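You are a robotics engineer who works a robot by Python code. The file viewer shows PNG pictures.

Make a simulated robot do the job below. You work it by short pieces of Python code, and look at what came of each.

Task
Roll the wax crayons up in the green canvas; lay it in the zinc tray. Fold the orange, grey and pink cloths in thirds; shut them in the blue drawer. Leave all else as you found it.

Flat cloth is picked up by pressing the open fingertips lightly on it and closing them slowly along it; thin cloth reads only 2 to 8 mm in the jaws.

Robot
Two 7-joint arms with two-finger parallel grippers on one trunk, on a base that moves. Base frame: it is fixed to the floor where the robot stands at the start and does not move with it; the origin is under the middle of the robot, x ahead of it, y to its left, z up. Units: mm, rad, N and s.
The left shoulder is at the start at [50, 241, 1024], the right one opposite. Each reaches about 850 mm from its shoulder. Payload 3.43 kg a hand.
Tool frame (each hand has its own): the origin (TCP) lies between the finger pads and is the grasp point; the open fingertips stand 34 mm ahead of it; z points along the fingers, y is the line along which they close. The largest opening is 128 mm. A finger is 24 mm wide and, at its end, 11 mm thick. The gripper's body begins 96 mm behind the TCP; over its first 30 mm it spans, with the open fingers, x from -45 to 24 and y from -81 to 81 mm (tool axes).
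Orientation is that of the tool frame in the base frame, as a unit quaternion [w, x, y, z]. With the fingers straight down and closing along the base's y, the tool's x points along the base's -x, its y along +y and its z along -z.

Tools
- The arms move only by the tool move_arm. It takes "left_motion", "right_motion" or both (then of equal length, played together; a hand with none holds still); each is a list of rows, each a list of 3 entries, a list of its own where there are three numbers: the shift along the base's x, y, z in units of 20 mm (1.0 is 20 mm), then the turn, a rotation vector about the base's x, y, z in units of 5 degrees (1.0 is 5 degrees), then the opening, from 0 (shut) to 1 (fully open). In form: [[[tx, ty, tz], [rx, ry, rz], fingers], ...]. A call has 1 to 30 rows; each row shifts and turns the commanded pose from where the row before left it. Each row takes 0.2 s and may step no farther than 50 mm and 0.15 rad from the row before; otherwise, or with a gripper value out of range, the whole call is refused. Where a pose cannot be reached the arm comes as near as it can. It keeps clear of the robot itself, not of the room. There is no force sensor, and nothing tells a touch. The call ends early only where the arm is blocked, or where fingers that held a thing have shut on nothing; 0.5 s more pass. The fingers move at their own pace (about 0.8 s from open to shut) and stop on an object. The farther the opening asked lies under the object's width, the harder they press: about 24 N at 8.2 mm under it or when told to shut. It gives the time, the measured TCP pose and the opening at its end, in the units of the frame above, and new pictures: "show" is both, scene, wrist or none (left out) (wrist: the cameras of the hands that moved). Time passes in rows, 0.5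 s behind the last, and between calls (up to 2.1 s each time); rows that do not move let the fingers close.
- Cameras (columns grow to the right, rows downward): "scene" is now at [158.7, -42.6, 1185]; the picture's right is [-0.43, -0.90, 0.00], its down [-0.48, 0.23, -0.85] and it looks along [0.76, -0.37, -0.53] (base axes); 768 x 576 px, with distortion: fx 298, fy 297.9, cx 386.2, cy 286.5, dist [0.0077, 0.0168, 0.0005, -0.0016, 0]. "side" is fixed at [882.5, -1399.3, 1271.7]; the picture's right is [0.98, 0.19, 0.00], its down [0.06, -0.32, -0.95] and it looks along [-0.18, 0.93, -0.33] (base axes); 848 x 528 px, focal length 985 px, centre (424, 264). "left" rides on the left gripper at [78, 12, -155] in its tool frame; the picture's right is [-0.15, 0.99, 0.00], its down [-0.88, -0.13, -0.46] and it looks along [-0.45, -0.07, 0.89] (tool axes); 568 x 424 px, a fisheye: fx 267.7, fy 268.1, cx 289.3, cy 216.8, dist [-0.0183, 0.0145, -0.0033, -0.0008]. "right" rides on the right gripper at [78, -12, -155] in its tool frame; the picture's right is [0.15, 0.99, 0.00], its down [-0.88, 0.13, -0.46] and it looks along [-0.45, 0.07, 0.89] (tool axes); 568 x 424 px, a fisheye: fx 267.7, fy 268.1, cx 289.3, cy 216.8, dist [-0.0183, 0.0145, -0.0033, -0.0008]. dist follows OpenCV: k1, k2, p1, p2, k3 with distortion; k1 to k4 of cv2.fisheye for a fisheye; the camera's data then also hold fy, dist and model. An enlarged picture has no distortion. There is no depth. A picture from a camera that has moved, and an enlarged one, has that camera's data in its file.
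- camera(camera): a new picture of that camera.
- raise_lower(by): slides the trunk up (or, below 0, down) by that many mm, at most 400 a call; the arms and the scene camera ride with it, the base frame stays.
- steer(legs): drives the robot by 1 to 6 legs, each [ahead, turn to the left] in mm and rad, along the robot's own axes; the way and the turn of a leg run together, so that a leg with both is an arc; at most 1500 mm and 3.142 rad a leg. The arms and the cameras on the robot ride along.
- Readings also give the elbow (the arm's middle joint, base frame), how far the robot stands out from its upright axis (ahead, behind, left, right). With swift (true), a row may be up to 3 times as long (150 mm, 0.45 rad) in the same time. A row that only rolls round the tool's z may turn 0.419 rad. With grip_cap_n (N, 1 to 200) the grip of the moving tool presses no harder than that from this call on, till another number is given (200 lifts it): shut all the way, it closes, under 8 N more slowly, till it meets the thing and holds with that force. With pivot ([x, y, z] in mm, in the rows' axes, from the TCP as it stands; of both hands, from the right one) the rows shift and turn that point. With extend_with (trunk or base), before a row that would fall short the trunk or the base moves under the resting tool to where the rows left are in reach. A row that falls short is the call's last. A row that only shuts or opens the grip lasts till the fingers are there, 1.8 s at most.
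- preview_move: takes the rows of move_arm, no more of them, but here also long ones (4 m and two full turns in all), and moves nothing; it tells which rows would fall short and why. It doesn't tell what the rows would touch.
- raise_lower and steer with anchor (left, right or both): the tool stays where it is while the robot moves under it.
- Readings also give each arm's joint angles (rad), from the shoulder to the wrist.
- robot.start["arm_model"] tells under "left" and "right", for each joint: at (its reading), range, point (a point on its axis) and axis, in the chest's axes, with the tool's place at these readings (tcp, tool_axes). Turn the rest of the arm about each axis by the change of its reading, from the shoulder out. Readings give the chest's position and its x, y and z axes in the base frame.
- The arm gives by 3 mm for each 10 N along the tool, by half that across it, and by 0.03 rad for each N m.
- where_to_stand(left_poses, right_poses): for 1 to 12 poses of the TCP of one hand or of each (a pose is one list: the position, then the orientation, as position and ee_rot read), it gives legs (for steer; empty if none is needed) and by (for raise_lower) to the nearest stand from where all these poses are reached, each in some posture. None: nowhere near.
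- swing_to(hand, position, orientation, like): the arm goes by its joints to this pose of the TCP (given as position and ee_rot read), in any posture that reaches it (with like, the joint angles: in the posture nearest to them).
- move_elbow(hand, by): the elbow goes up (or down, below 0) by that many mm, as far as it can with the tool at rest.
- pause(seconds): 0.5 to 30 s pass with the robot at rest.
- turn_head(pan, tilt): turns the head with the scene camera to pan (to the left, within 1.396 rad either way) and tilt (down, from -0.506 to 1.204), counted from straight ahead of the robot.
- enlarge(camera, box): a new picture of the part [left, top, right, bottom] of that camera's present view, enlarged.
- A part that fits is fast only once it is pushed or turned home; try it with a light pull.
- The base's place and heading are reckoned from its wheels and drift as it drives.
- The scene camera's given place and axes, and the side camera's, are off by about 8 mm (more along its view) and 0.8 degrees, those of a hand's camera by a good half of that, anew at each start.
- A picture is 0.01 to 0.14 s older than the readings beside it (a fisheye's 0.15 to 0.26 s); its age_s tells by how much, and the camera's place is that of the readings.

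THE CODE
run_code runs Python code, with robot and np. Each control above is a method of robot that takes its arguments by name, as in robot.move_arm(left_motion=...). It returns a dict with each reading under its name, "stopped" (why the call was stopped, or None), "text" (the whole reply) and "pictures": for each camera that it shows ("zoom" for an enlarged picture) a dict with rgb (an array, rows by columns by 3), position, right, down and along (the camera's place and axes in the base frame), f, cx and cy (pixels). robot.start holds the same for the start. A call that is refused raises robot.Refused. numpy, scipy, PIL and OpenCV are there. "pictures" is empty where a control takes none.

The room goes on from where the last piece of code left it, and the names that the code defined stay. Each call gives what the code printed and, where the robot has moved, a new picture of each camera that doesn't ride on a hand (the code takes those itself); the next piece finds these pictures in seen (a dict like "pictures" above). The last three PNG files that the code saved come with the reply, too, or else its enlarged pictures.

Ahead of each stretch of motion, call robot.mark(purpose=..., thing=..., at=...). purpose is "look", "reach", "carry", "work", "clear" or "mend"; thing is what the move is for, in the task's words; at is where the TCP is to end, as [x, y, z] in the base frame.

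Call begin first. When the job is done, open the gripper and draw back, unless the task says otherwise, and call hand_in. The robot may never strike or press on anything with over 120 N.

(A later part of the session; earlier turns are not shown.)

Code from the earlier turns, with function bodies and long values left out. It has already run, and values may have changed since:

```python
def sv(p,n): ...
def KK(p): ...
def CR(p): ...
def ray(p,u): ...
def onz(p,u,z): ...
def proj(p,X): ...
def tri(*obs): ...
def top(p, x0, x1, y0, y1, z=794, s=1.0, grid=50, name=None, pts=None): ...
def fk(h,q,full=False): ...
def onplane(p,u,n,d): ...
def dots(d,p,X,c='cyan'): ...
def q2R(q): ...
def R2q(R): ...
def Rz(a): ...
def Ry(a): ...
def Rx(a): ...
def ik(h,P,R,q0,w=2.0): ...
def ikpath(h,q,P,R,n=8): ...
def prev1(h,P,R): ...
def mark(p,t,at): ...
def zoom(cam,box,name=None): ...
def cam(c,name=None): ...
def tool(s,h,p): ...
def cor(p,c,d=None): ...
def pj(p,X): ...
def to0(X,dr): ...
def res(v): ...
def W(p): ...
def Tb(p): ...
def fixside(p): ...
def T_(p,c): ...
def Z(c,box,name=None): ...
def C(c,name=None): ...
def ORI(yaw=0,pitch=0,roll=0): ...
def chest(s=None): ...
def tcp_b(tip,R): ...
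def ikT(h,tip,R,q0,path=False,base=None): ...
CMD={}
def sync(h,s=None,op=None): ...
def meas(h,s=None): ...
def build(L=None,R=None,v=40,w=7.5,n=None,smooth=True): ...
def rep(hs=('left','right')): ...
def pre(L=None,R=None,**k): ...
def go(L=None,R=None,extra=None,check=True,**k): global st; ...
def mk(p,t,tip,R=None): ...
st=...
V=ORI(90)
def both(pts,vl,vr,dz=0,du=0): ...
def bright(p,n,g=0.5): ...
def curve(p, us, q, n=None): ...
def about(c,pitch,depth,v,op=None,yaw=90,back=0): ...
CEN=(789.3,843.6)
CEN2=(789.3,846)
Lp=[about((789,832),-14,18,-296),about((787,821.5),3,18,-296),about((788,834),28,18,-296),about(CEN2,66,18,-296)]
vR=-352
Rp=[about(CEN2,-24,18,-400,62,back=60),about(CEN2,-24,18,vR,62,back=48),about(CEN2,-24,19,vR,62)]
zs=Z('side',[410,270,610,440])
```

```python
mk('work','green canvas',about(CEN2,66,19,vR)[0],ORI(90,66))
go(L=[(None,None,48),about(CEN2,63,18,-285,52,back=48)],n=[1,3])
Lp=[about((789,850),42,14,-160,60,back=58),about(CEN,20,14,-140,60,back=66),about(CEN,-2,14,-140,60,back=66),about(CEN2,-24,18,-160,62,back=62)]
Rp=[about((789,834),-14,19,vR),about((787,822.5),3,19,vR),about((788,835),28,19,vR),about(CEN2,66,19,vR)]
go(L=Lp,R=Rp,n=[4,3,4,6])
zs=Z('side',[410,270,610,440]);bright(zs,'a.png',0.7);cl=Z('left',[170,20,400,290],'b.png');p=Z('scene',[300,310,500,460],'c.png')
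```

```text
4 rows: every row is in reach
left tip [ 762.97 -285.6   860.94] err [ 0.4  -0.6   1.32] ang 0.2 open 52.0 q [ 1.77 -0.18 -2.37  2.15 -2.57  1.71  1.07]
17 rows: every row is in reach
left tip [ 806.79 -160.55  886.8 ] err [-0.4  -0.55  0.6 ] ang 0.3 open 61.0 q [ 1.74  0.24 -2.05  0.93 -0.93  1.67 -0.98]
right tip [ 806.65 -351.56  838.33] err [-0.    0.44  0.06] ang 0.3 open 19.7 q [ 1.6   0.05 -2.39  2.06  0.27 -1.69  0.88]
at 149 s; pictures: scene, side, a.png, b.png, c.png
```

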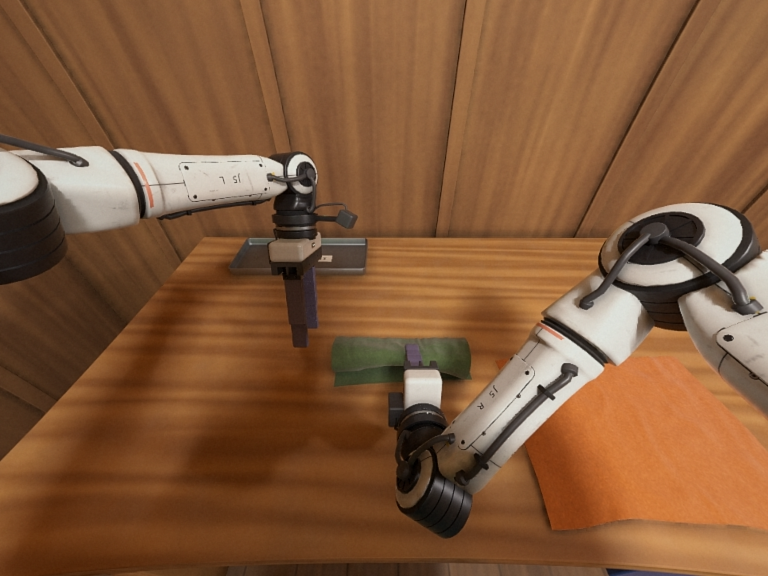

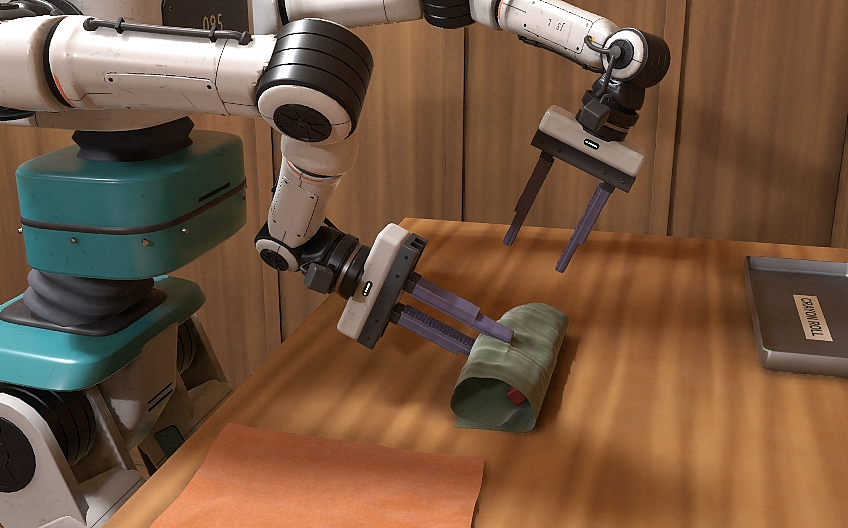

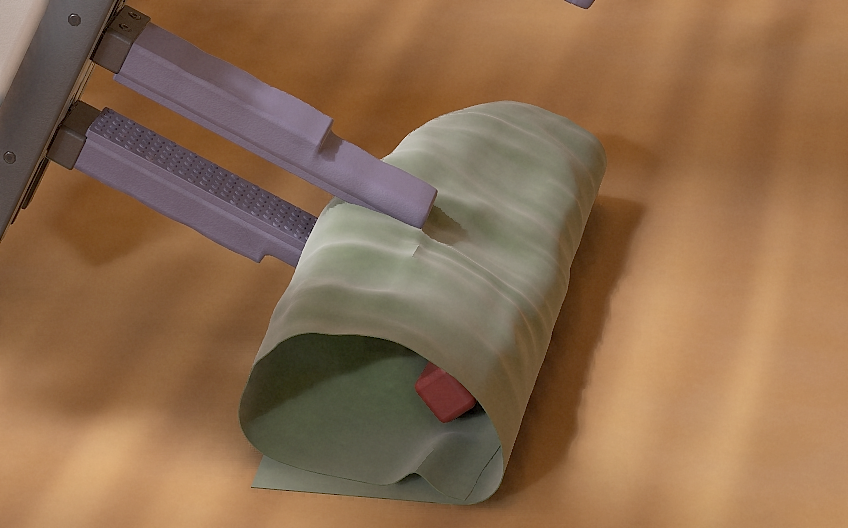

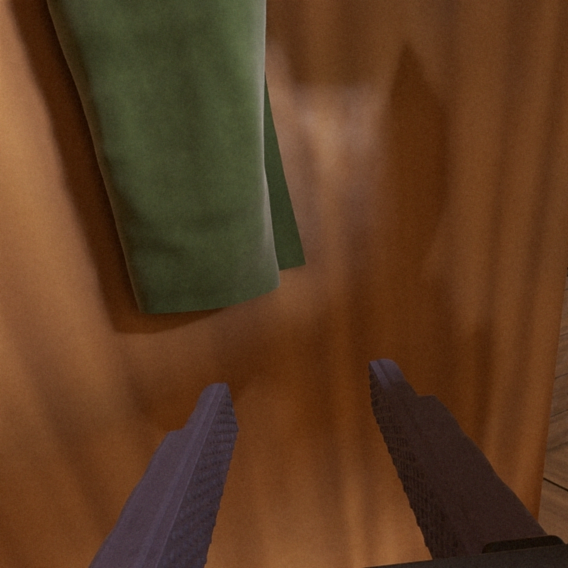

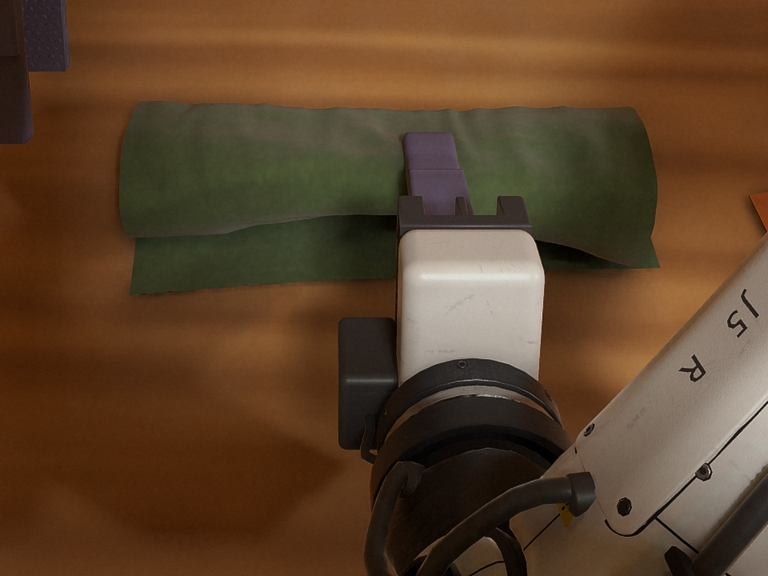

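```python
print(onplane(zs,[(252,487),(490,500),(330,335),(240,420),(415,473),(465,500)],[0,1,0],-460), onplane(zs,[(445,392)],[0,1,0],-404))
Rp=[([832,vR,862],ORI(90,48),None),([872,vR,850],ORI(90,26),None),([890,vR,812],ORI(90,10),None)]
mk('mend','green canvas',Rp[-1][0],Rp[-1][1])
go(R=Rp,L=[([790,-150,888],ORI(90,-16),40),([775,-150,885],ORI(90,-6),30),([770,-150,880],V,26)],n=[4,4,4])
zs=Z('side',[430,270,670,450]);bright(zs,'a.png',0.7);p=Z('scene',[300,290,500,440],'c.png')
```

```text
[[ 774.14 -460.    794.38]
 [ 852.37 -460.    800.11]
 [ 799.1  -460.    852.  ]
 [ 769.89 -460.    818.19]
 [ 827.84 -460.    806.56]
 [ 844.32 -460.    799.03]] [ 828.31 -404.    808.68]
12 rows: every row is in reach
left tip [ 770.4  -150.22  881.1 ] err [ 0.4  -0.22  1.1 ] ang 0.1 open 26.0 q [ 2.    0.55 -2.14  1.76 -1.25  1.19 -0.52]
right tip [ 891.15 -348.46  823.71] err [ 1.15  3.54 11.71] ang 0.6 open 19.9 q [ 1.68  0.16 -1.98  1.19  1.67 -1.15 -0.55]
at 154 s; pictures: scene, side, a.png, c.png
```

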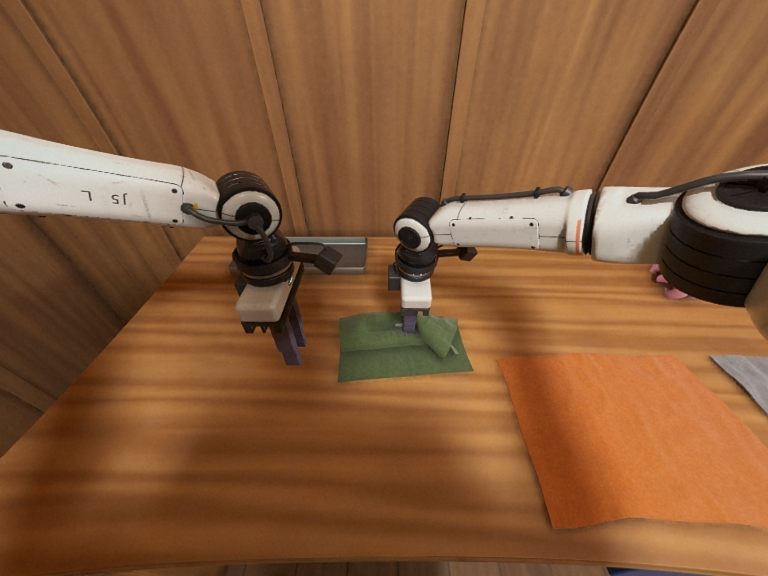

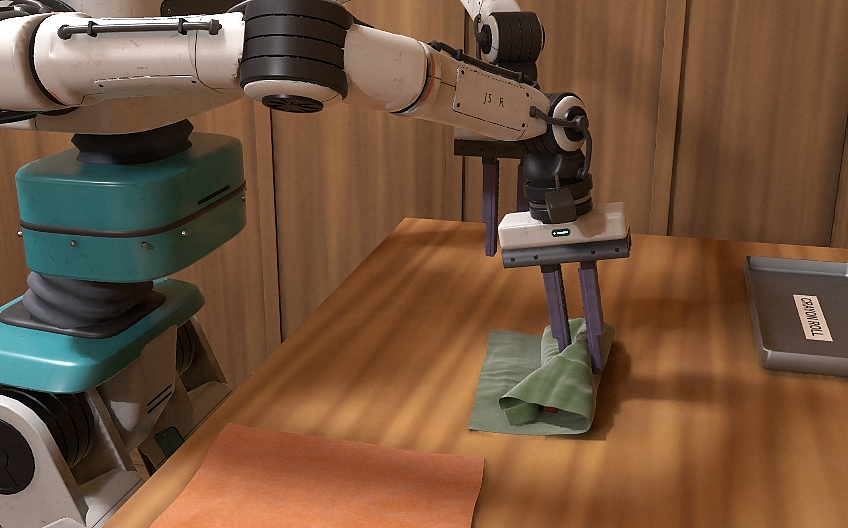

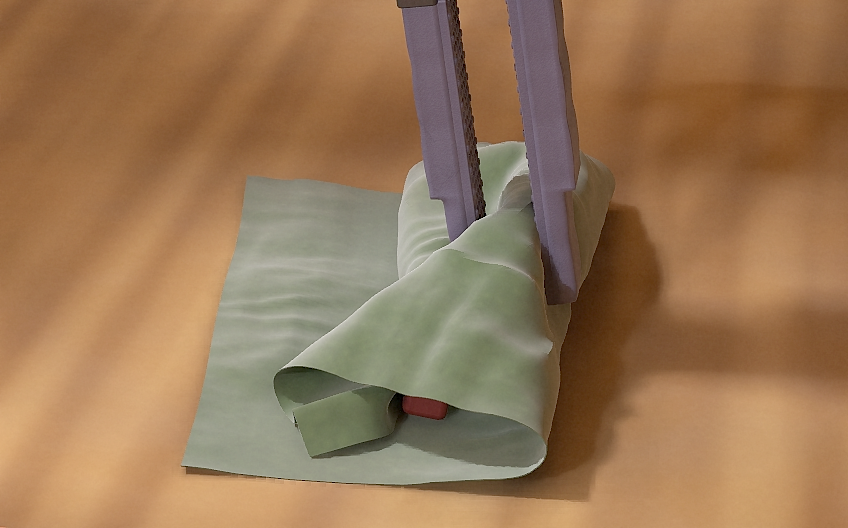

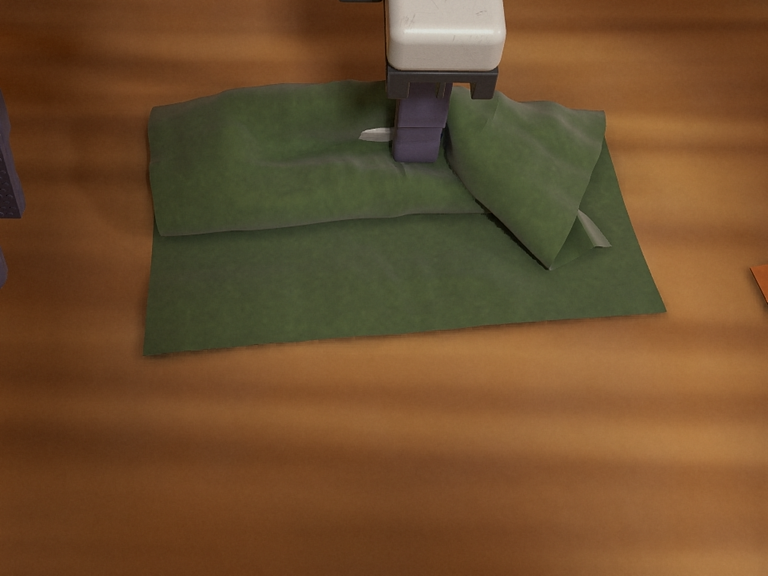

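```python
go(R=[([890,-350,825.5],None,None)],n=[2])
zs=Z('side',[480,320,630,450]);bright(zs,'a.png',0.6);cr=Z('right',[170,60,400,290],'b.png');p=Z('scene',[320,290,490,418]);top(p,740,950,-480,-180,z=812,s=3.2,grid=20,name='c.png');
```

```text
2 rows: every row is in reach
right tip [ 889.48 -349.79  825.89] err [-0.52  0.21  0.39] ang 0.3 open 19.9 q [ 1.7   0.15 -2.01  1.2   1.7  -1.14 -0.55]
at 155 s; pictures: scene, side, a.png, b.png, c.png
```

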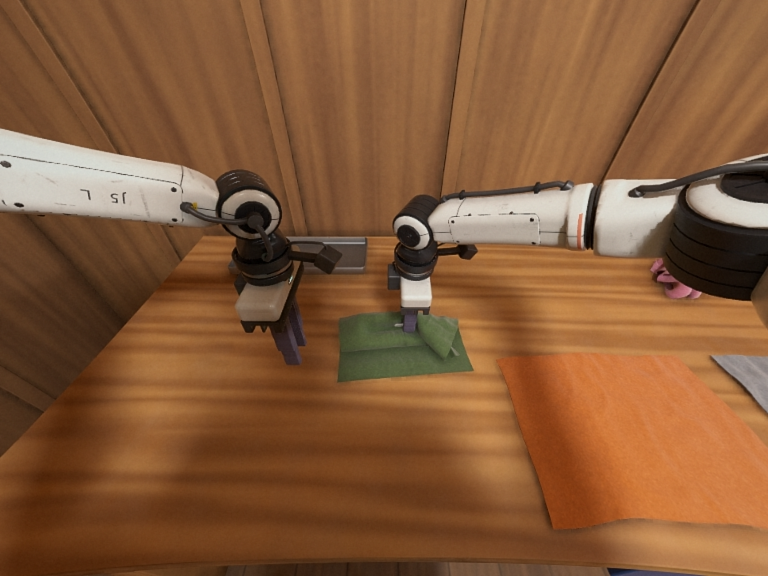

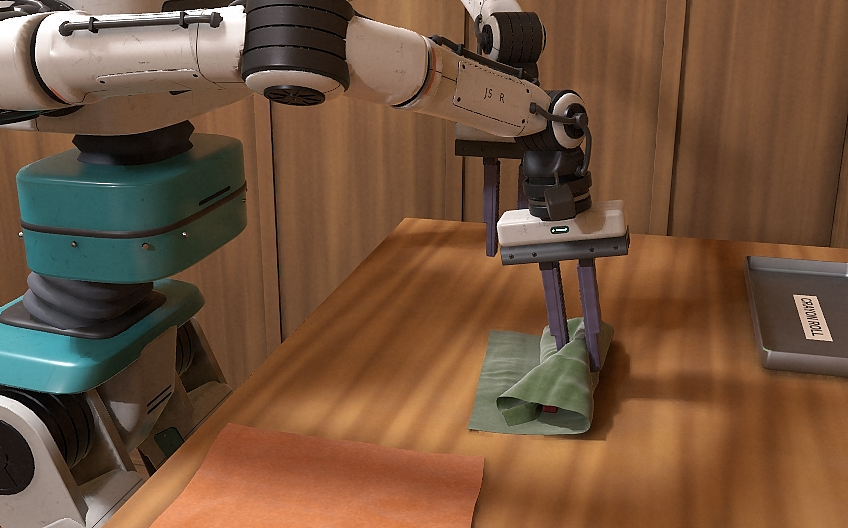

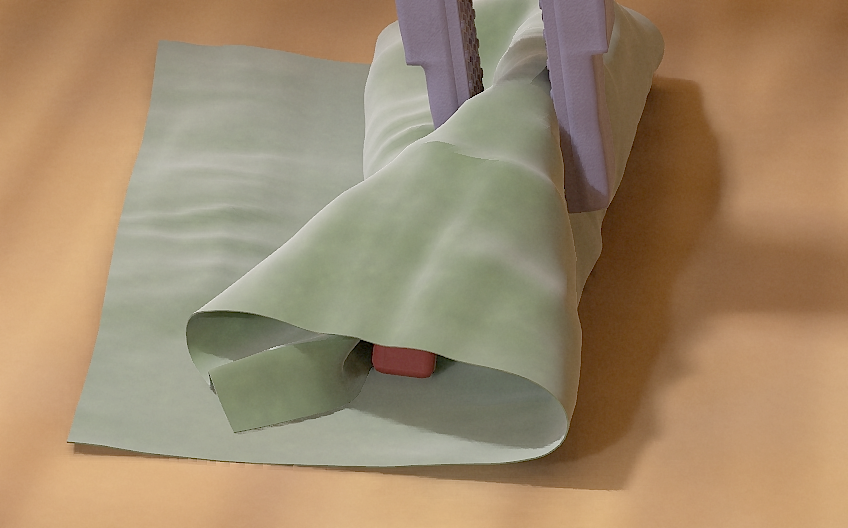

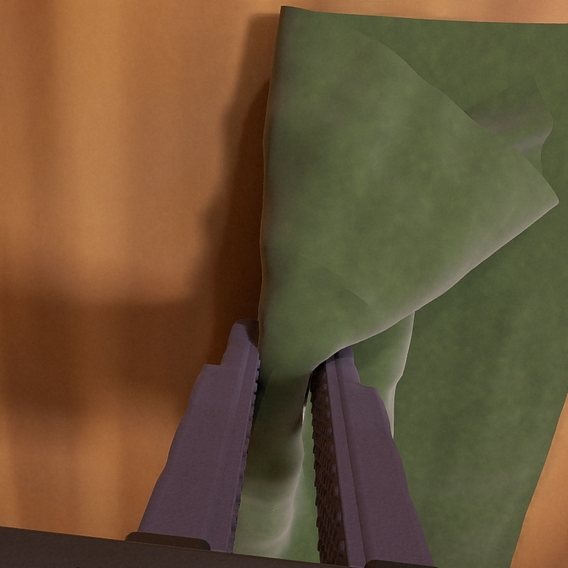

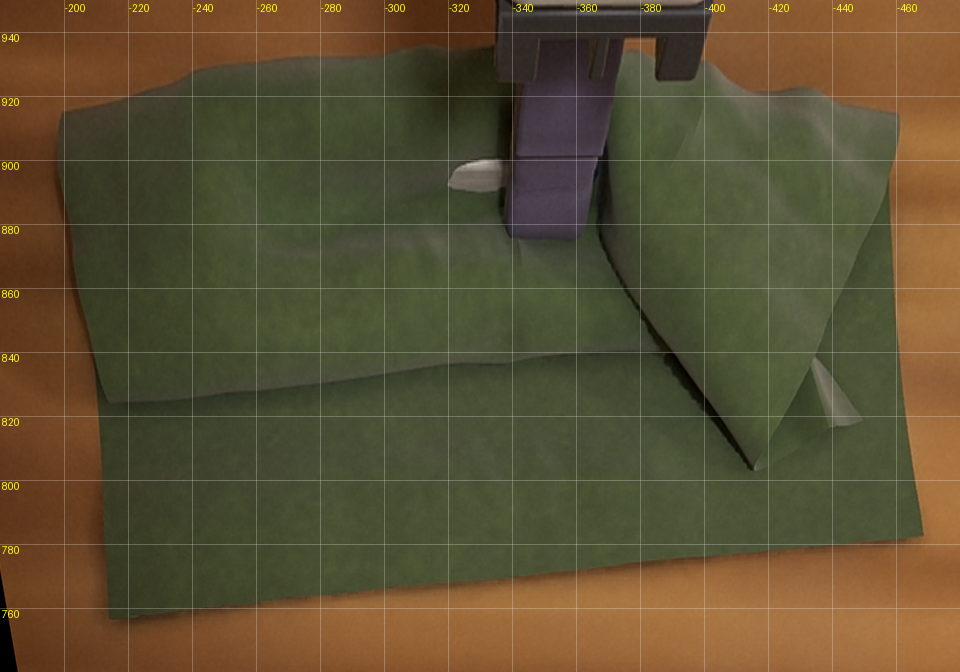

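```python
mk('mend','green canvas',[800,-520,880],V)
go(R=[(None,None,32),([880,-352,875],ORI(90,8),34),([800,-530,885],V,34)],n=[1,2,5])
mk('mend','green canvas',[645,-325,799],V)
go(L=[([795,-310,850],ORI(96),24),([795,-325,810],ORI(96),24),([795,-325,798.6],ORI(96),24),([650,-325,798.6],ORI(90),24),([652,-320,830],V,24),([690,-228,865],V,34)],n=[5,2,2,7,2,3],smooth=False)
zs=Z('side',[330,290,530,450]);bright(zs,'a.png',0.6);p=Z('scene',[300,340,510,540]);top(p,580,820,-490,-170,z=805,s=3,grid=20,name='c.png');
```

```text
10 rows: every row is in reach
right tip [ 799.36 -530.45  885.  ] err [-0.64 -0.45  0.  ] ang 0.5 open 34.9 q [ 1.88  0.74 -2.    1.67  1.78 -1.33 -0.72]
21 rows: every row is in reach
left tip [ 690.36 -228.54  866.1 ] err [ 0.36 -0.54  1.1 ] ang 0.3 open 34.0 q [ 2.03  0.37 -2.13  1.98 -1.29  1.07 -0.15]
at 163 s; pictures: scene, side, a.png, c.png
```

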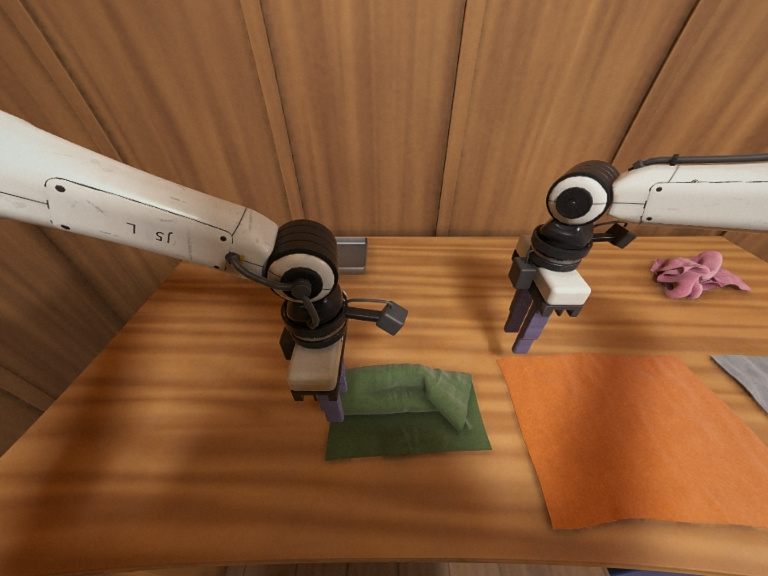

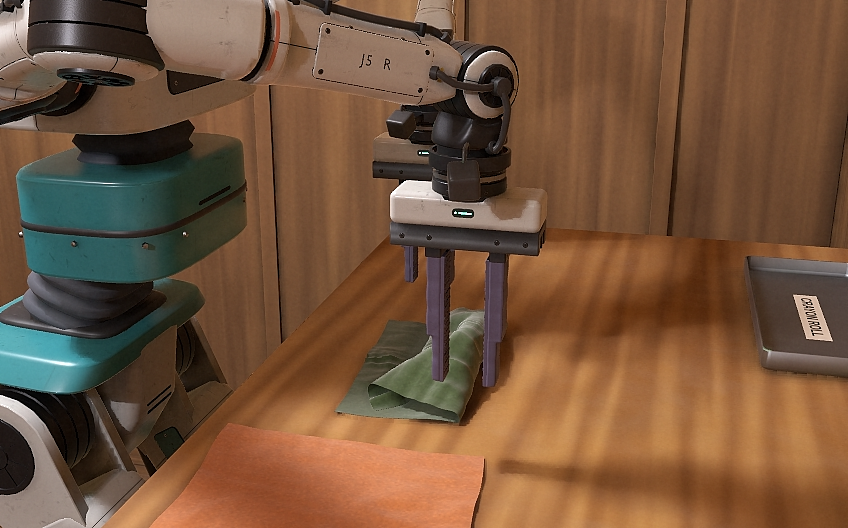

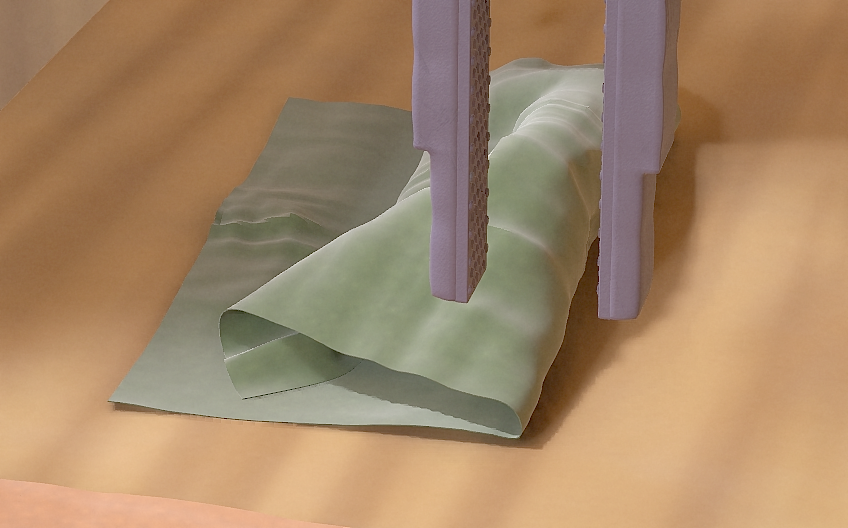

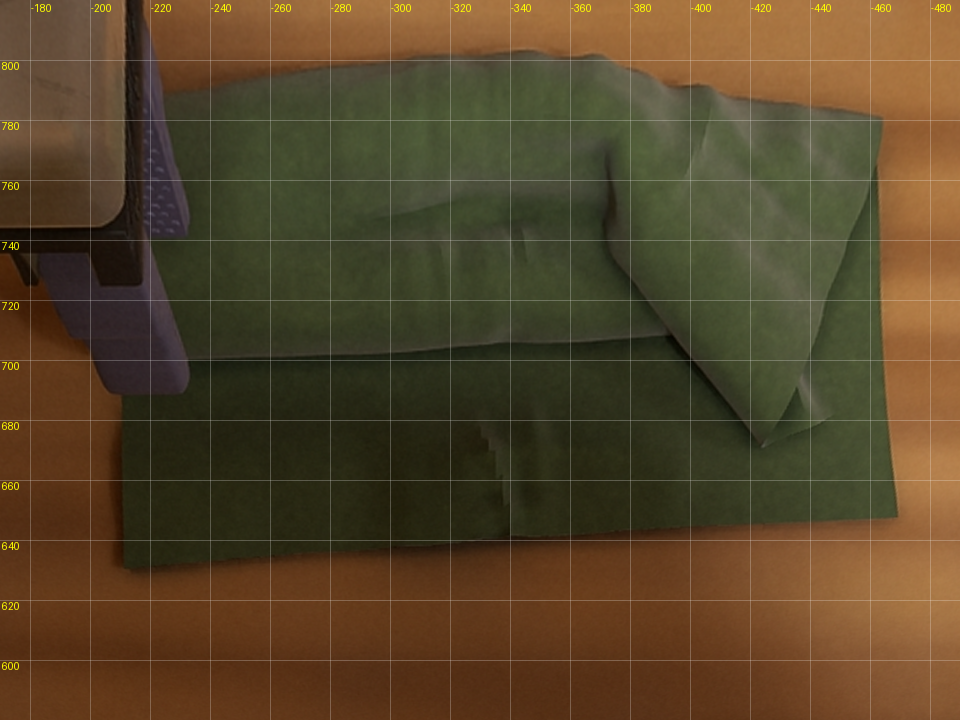

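```python
RP=ORI(94,3)
e_u=Rz(4)@np.array([1,0,0.]);pin=np.array([662,-328,799.6])
def pushpose(op): return (pin+e_u*op/2+[0,0,op/2*np.sin(np.radians(3))],RP,op)
mk('work','green canvas',pushpose(60)[0],RP)
go(L=[([685,-140,870],V,32),None,None],R=[([690,-400,865],RP,14),(pushpose(14)[0]+[0,0,18],RP,14),pushpose(14)],n=[5,3,3],extra=dict(grip_cap_n=200))
go(R=[pushpose(64)],n=[8])
zs=Z('side',[330,290,530,450]);bright(zs,'a.png',0.6);p=Z('scene',[300,320,510,520]);top(p,600,860,-490,-170,z=808,s=3,grid=20,name='c.png');cr=Z('right',[120,20,440,290],'b.png')
```

```text
11 rows: every row is in reach
left tip [ 685.05 -141.01  871.1 ] err [ 0.05 -1.01  1.1 ] ang 0.2 open 34.0 q [ 2.09  0.66 -2.22  2.12 -1.36  1.11 -0.29]
right tip [ 668.   -327.35  802.33] err [-0.98  0.17  2.37] ang 0.5 open 13.9 q [ 1.76  0.23 -2.03  1.95  1.54 -1.12  0.05]
8 rows: every row is in reach
right tip [ 691.42 -325.39  803.43] err [-2.5   0.38  2.16] ang 0.5 open 63.8 q [ 1.74  0.23 -2.02  1.86  1.57 -1.13 -0.04]
at 167 s; pictures: scene, side, a.png, c.png, b.png
```

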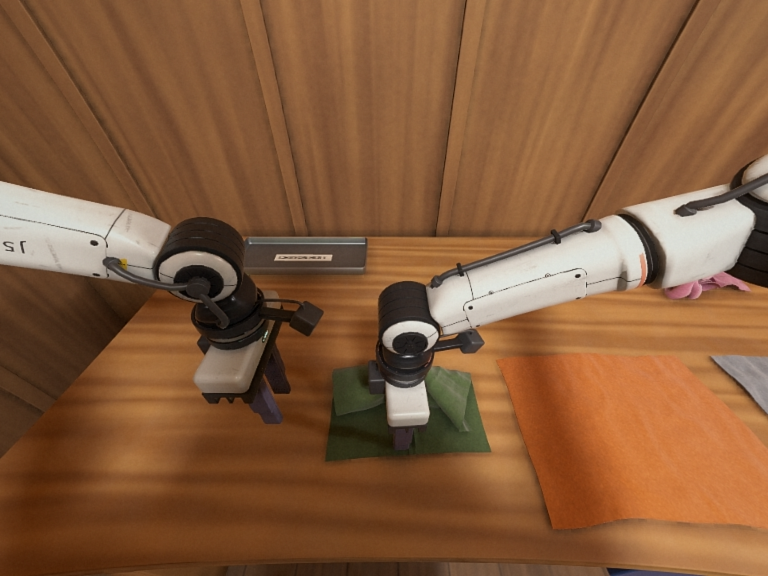

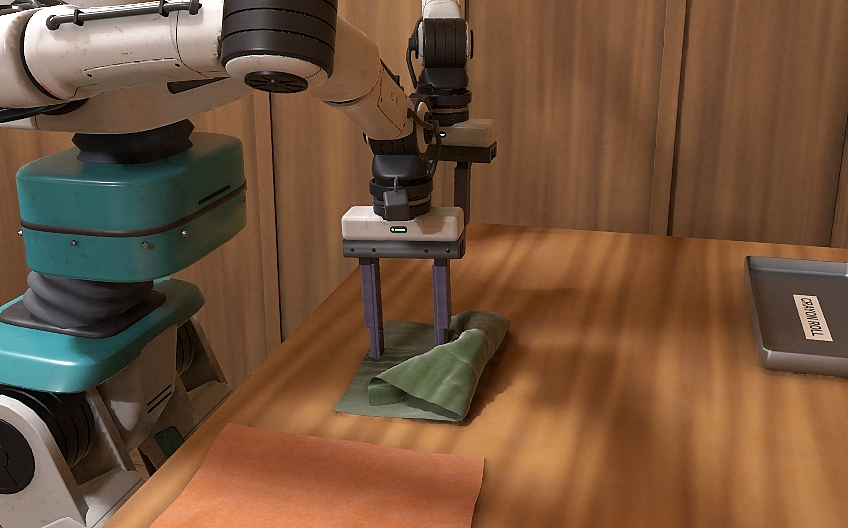

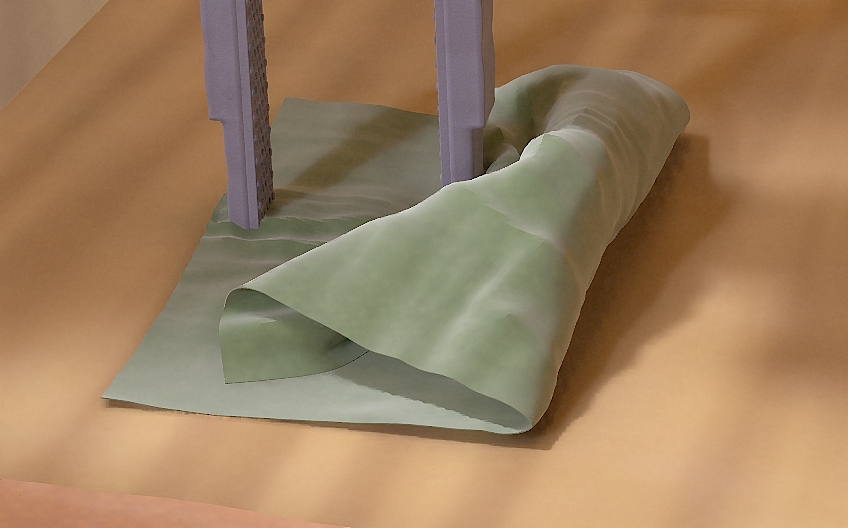

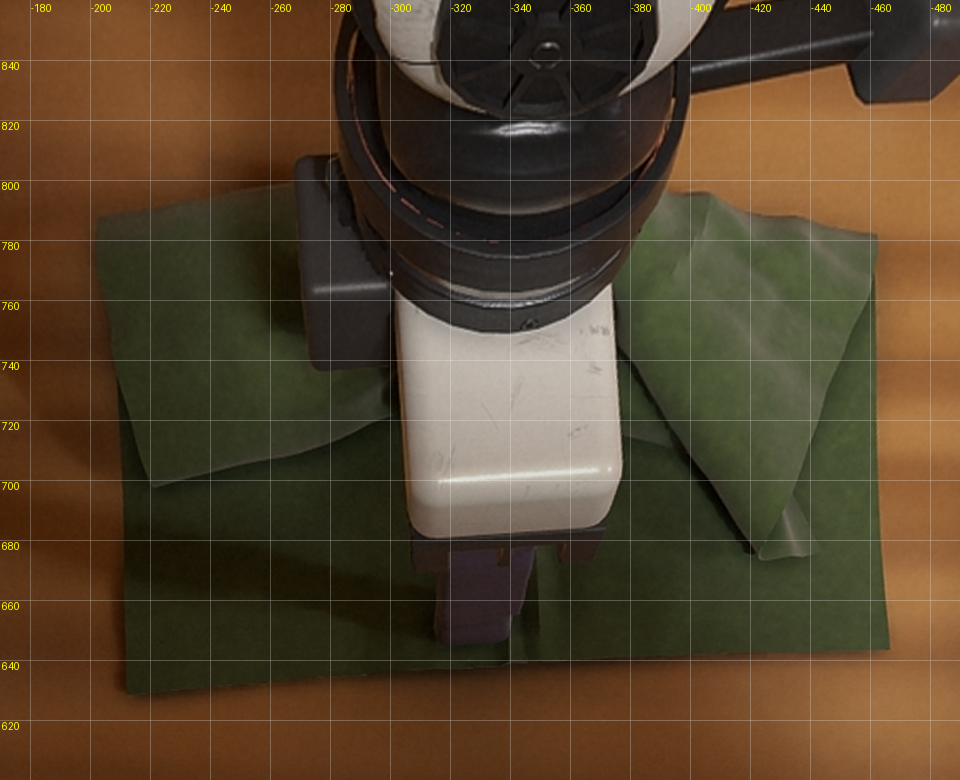

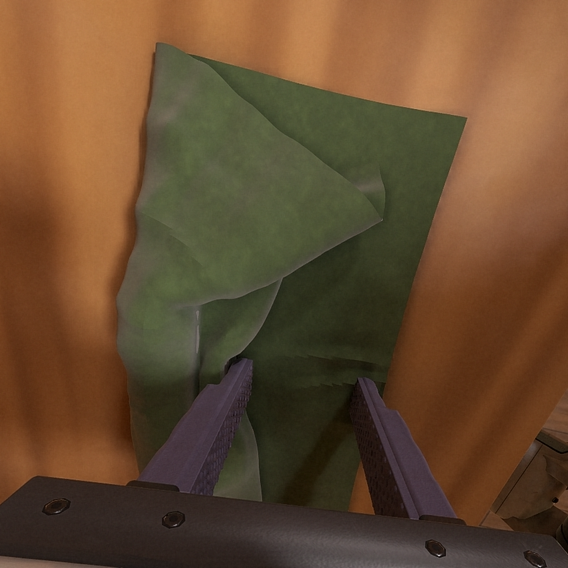

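```python
mk('mend','green canvas',[700,-500,875],V)
go(R=[(pushpose(56)[0]+[0,0,10],RP,56),([690,-335,860],V,56),([700,-510,880],V,60)],n=[1,2,5])
mk('mend','green canvas',[714,-236,805],V)
go(L=[([708,-232,850],V,46),([712,-236,805],V,46),([714,-236,805],V,20),(None,None,0)],n=[3,3,3,2])
zs=Z('side',[330,270,530,430]);bright(zs,'a.png',0.6);cl=Z('left',[170,20,400,290],'b.png')
```

```text
9 rows: every row is in reach
right tip [ 698.77 -509.67  880.4 ] err [-1.23  0.33  0.4 ] ang 0.3 open 59.7 q [ 1.95  0.86 -2.03  2.09  1.71 -1.3  -0.42]
11 rows: every row is in reach
left tip [ 714.44 -237.22  806.3 ] err [ 0.44 -1.22  1.3 ] ang 0.3 open 2.6 q [ 1.87  0.3  -2.18  1.84 -1.39  1.01 -0.17]
at 178 s; pictures: scene, side, a.png, b.png
```

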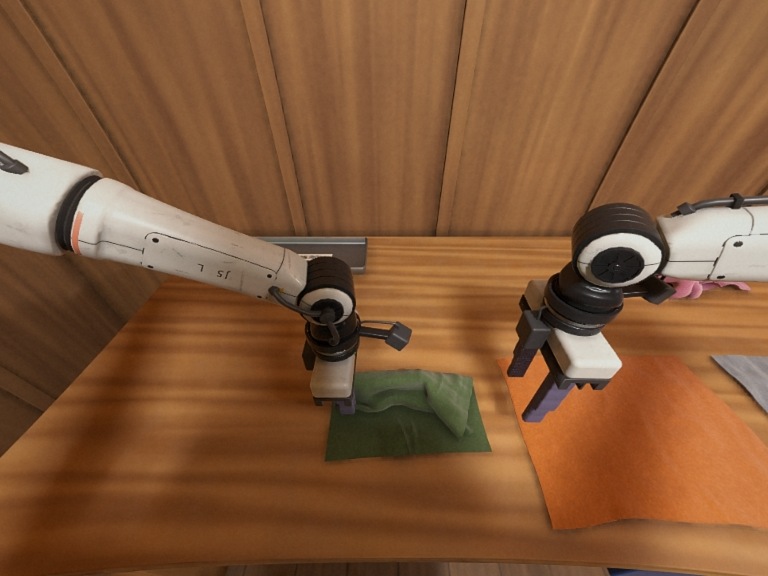

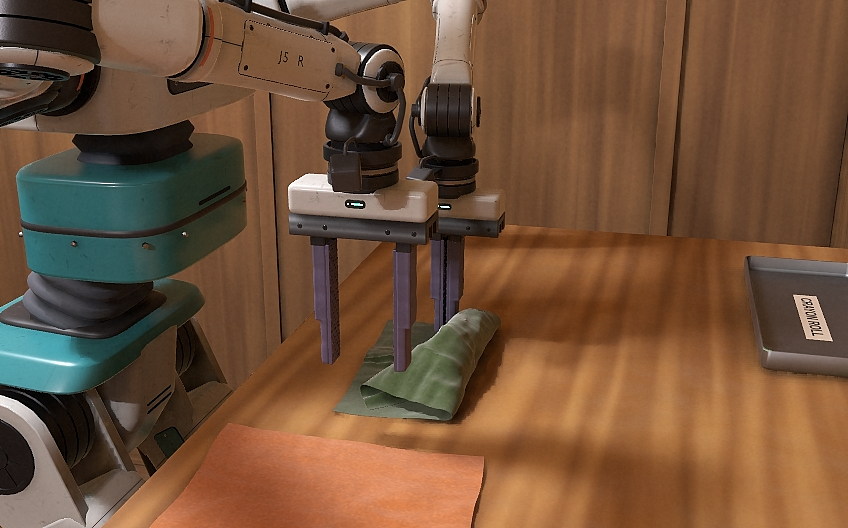

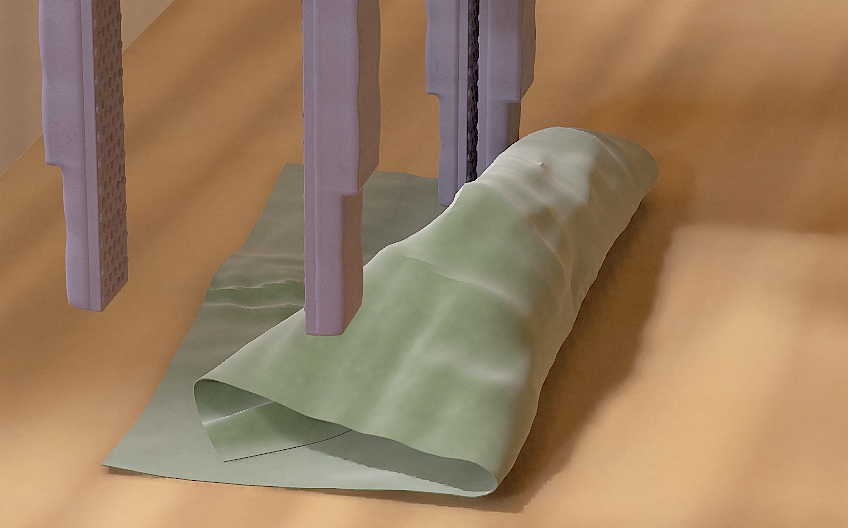

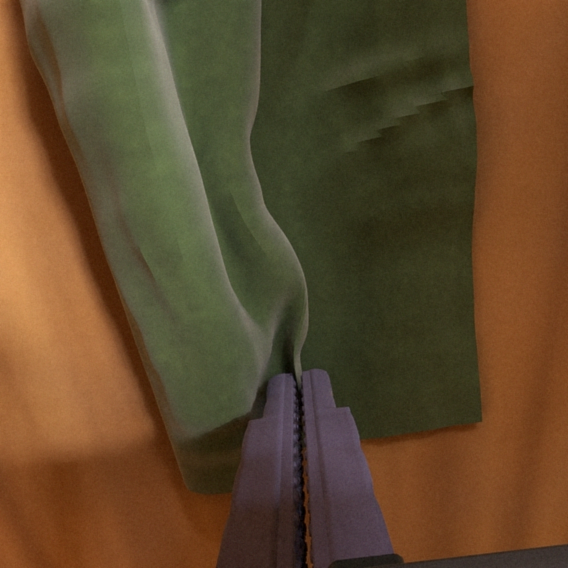

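```python
mk('mend','green canvas',[696,-426,812],V)
go(R=[([692,-430,860],V,52),([692,-426,812],V,52),([697,-426,812],V,20),(None,None,0)],n=[3,3,2,2])
print(st['right_opening'])
mk('mend','green canvas',[800,-430,905],V)
go(L=[([722,-236,850],V,None),([760,-236,882],V,None),([800,-234,888],V,None)],R=[([708,-427,860],V,None),([752,-429,896],V,None),([800,-431,905],V,None)],n=[3,3,3])
zs=Z('side',[350,250,590,440]);bright(zs,'a.png',0.7);p=Z('scene',[300,300,510,480],'c.png')
```

```text
10 rows: every row is in reach
right tip [ 699.11 -424.48  818.3 ] err [2.11 1.52 6.3 ] ang 0.8 open 0.0 q [ 1.78  0.56 -2.04  2.    1.58 -1.17 -0.18]
0.0
9 rows: every row is in reach
left tip [ 800.41 -235.42  889.4 ] err [ 0.41 -1.42  1.4 ] ang 0.3 open 2.6 q [ 1.93  0.29 -2.06  1.51 -1.18  1.23 -0.5 ]
right tip [ 798.87 -430.1   906.1 ] err [-1.13  0.9   1.1 ] ang 0.4 open 0.0 q [ 1.87  0.48 -1.92  1.59  1.84 -1.37 -0.55]
at 183 s; pictures: scene, side, a.png, c.png
```

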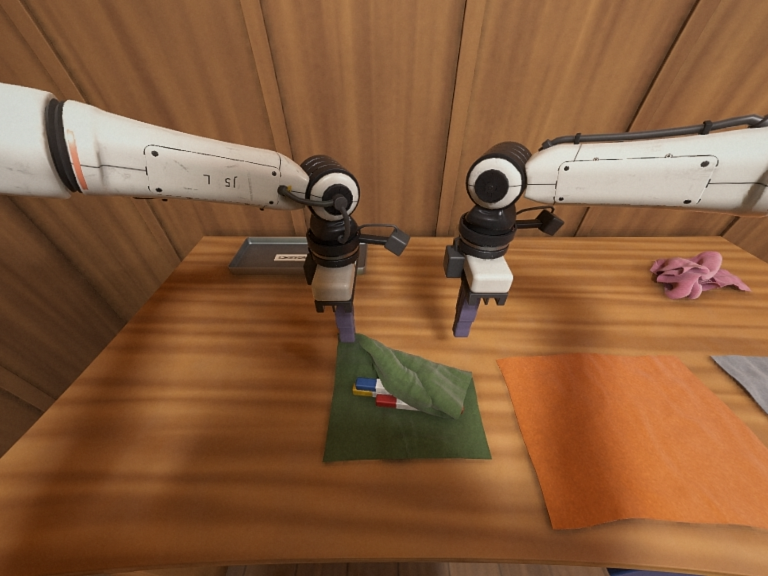

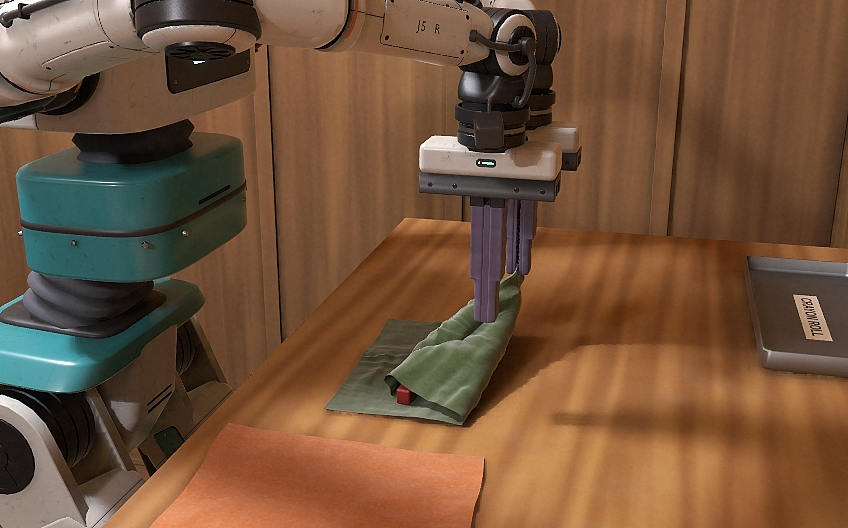

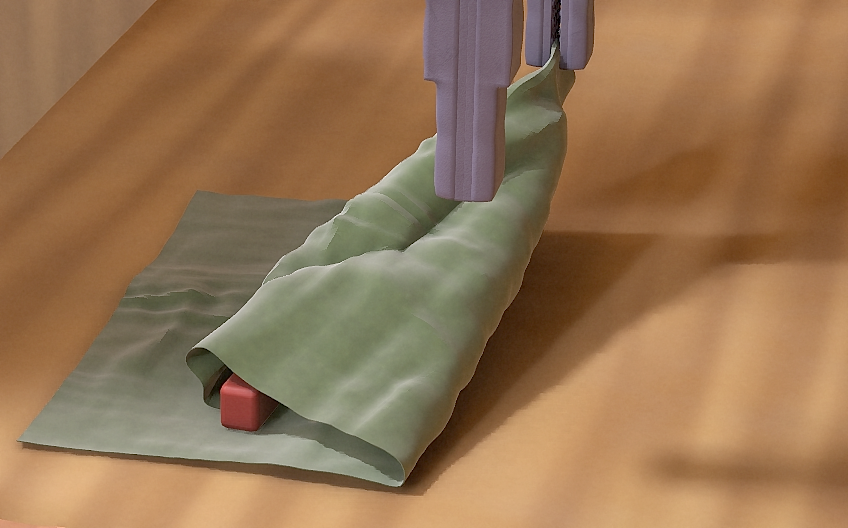

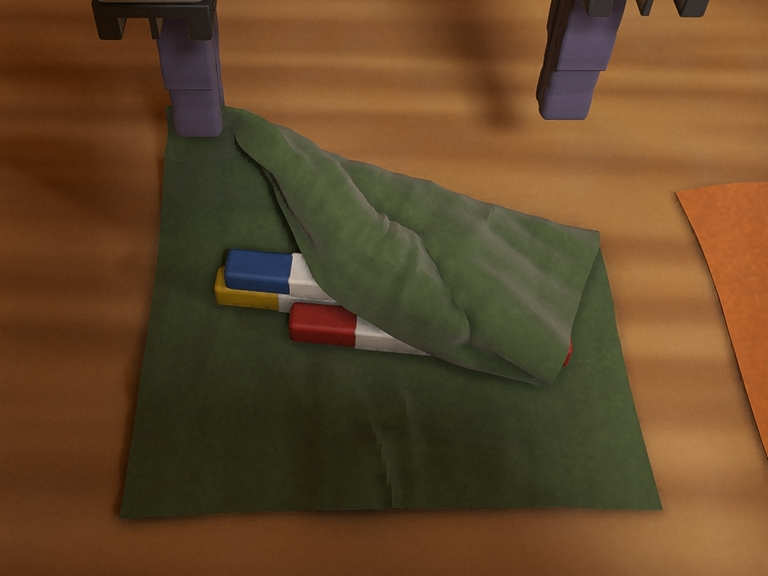

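```python
mk('mend','green canvas',[872,-228,832],ORI(90,-8))
go(L=[([845,-231,868],ORI(90,-4),None),([874,-226,830],ORI(90,-8),None)],R=[([760,-440,900],V,30),([725,-450,885],V,44)],n=[3,3])
zs=Z('side',[350,270,590,440]);bright(zs,'a.png',0.7);p=Z('scene',[300,300,510,480]);top(p,600,900,-490,-170,z=815,s=2.6,grid=20,name='c.png');cr=Z('right',[120,60,440,290],'b.png')
```

```text
6 rows: every row is in reach
left tip [ 873.64 -227.29  830.93] err [-0.36 -1.29  0.93] ang 0.4 open 2.6 q [ 1.65  0.07 -2.03  0.81 -1.09  1.41 -0.92]
right tip [ 724.06 -449.96  886.  ] err [-0.94  0.04  1.  ] ang 0.1 open 44.0 q [ 1.91  0.64 -1.97  1.95  1.76 -1.3  -0.35]
at 185 s; pictures: scene, side, a.png, c.png, b.png
```

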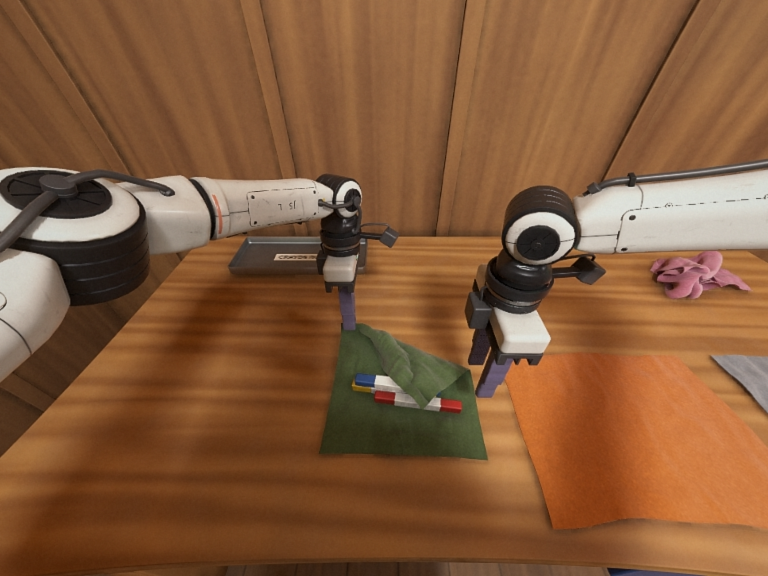

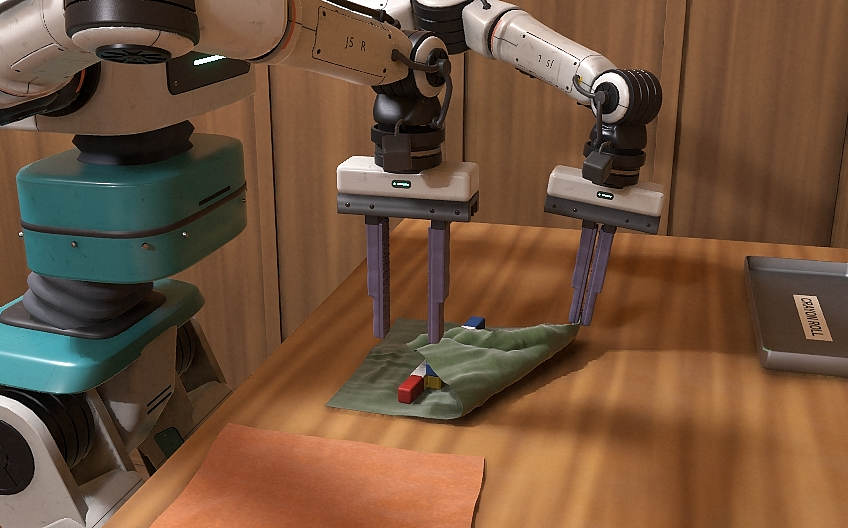

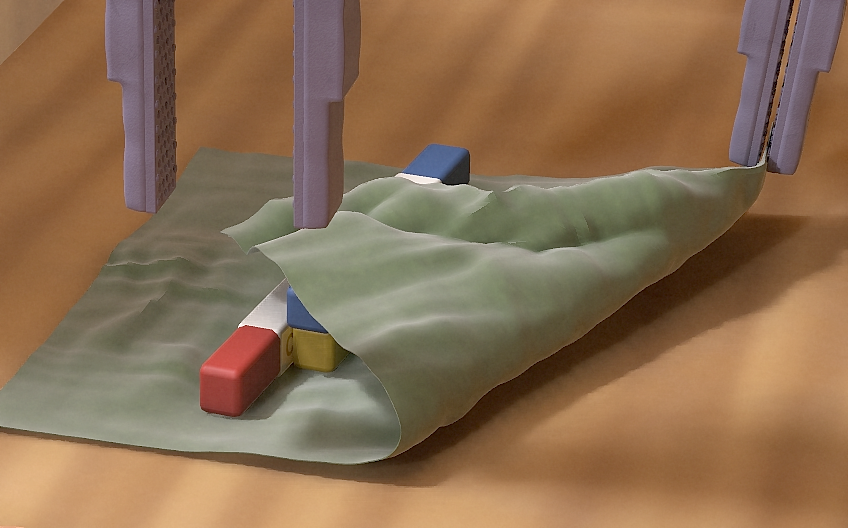

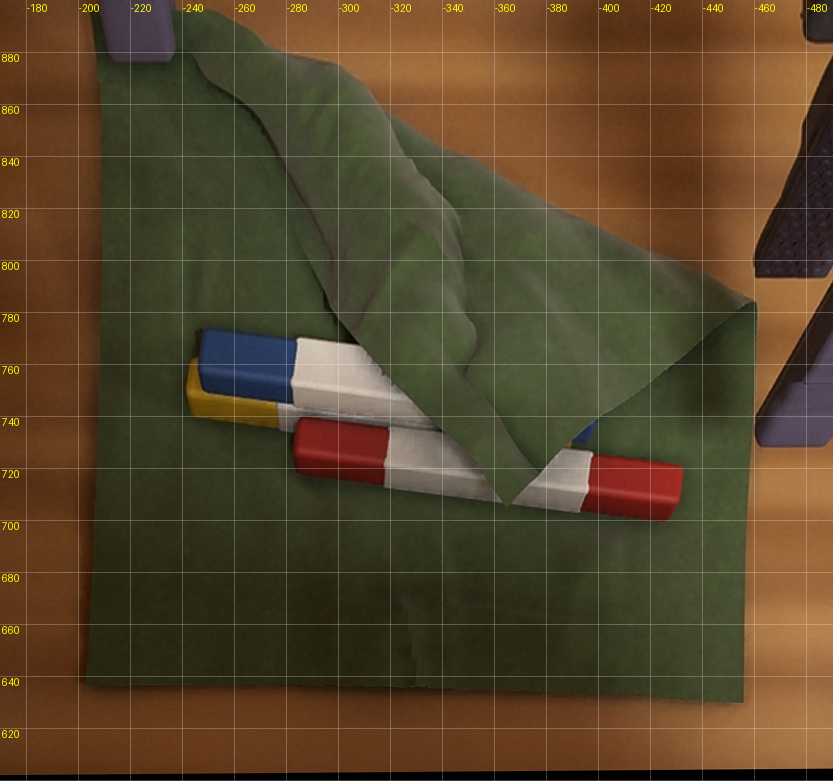

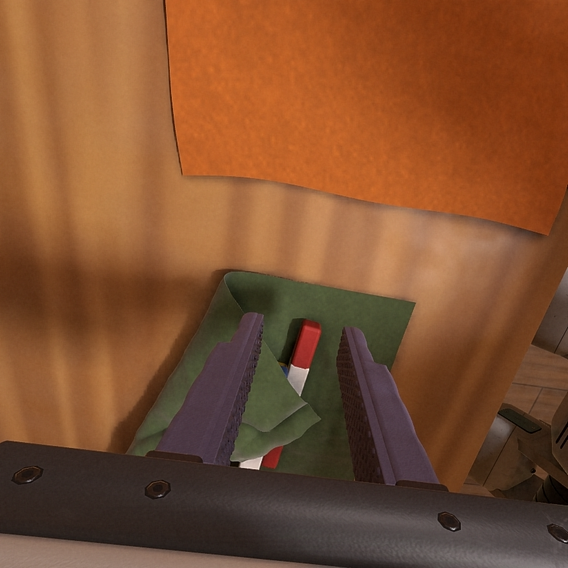

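```python
def untop(p,uv,z): return proj(p,[uv[0],uv[1],z])[0]
print('corner',tri((zs,(221,232)),(cr,(320,419)),(p,untop(p,(706,-365),815))))
print('crease@side',tri((zs,(252,248)),(cr,(303,402)),(p,untop(p,(718,-378),815))))
print('R end',onz(zs,[(222,372)],818),'B',onz(zs,[(440,148)],835))
sv(p,'a.png');Z('side',[390,320,490,410],'b.png');
```

```text
corner (array([ 696.11, -362.58,  835.64]), array([1.47, 1.6 , 0.28]))
crease@side (array([ 710.5 , -375.21,  834.66]), array([2.07, 3.29, 2.33]))
R end [ 715.51 -437.01  818.  ] B [ 753.89 -261.37  835.  ]
at 185 s; pictures: a.png, b.png
```

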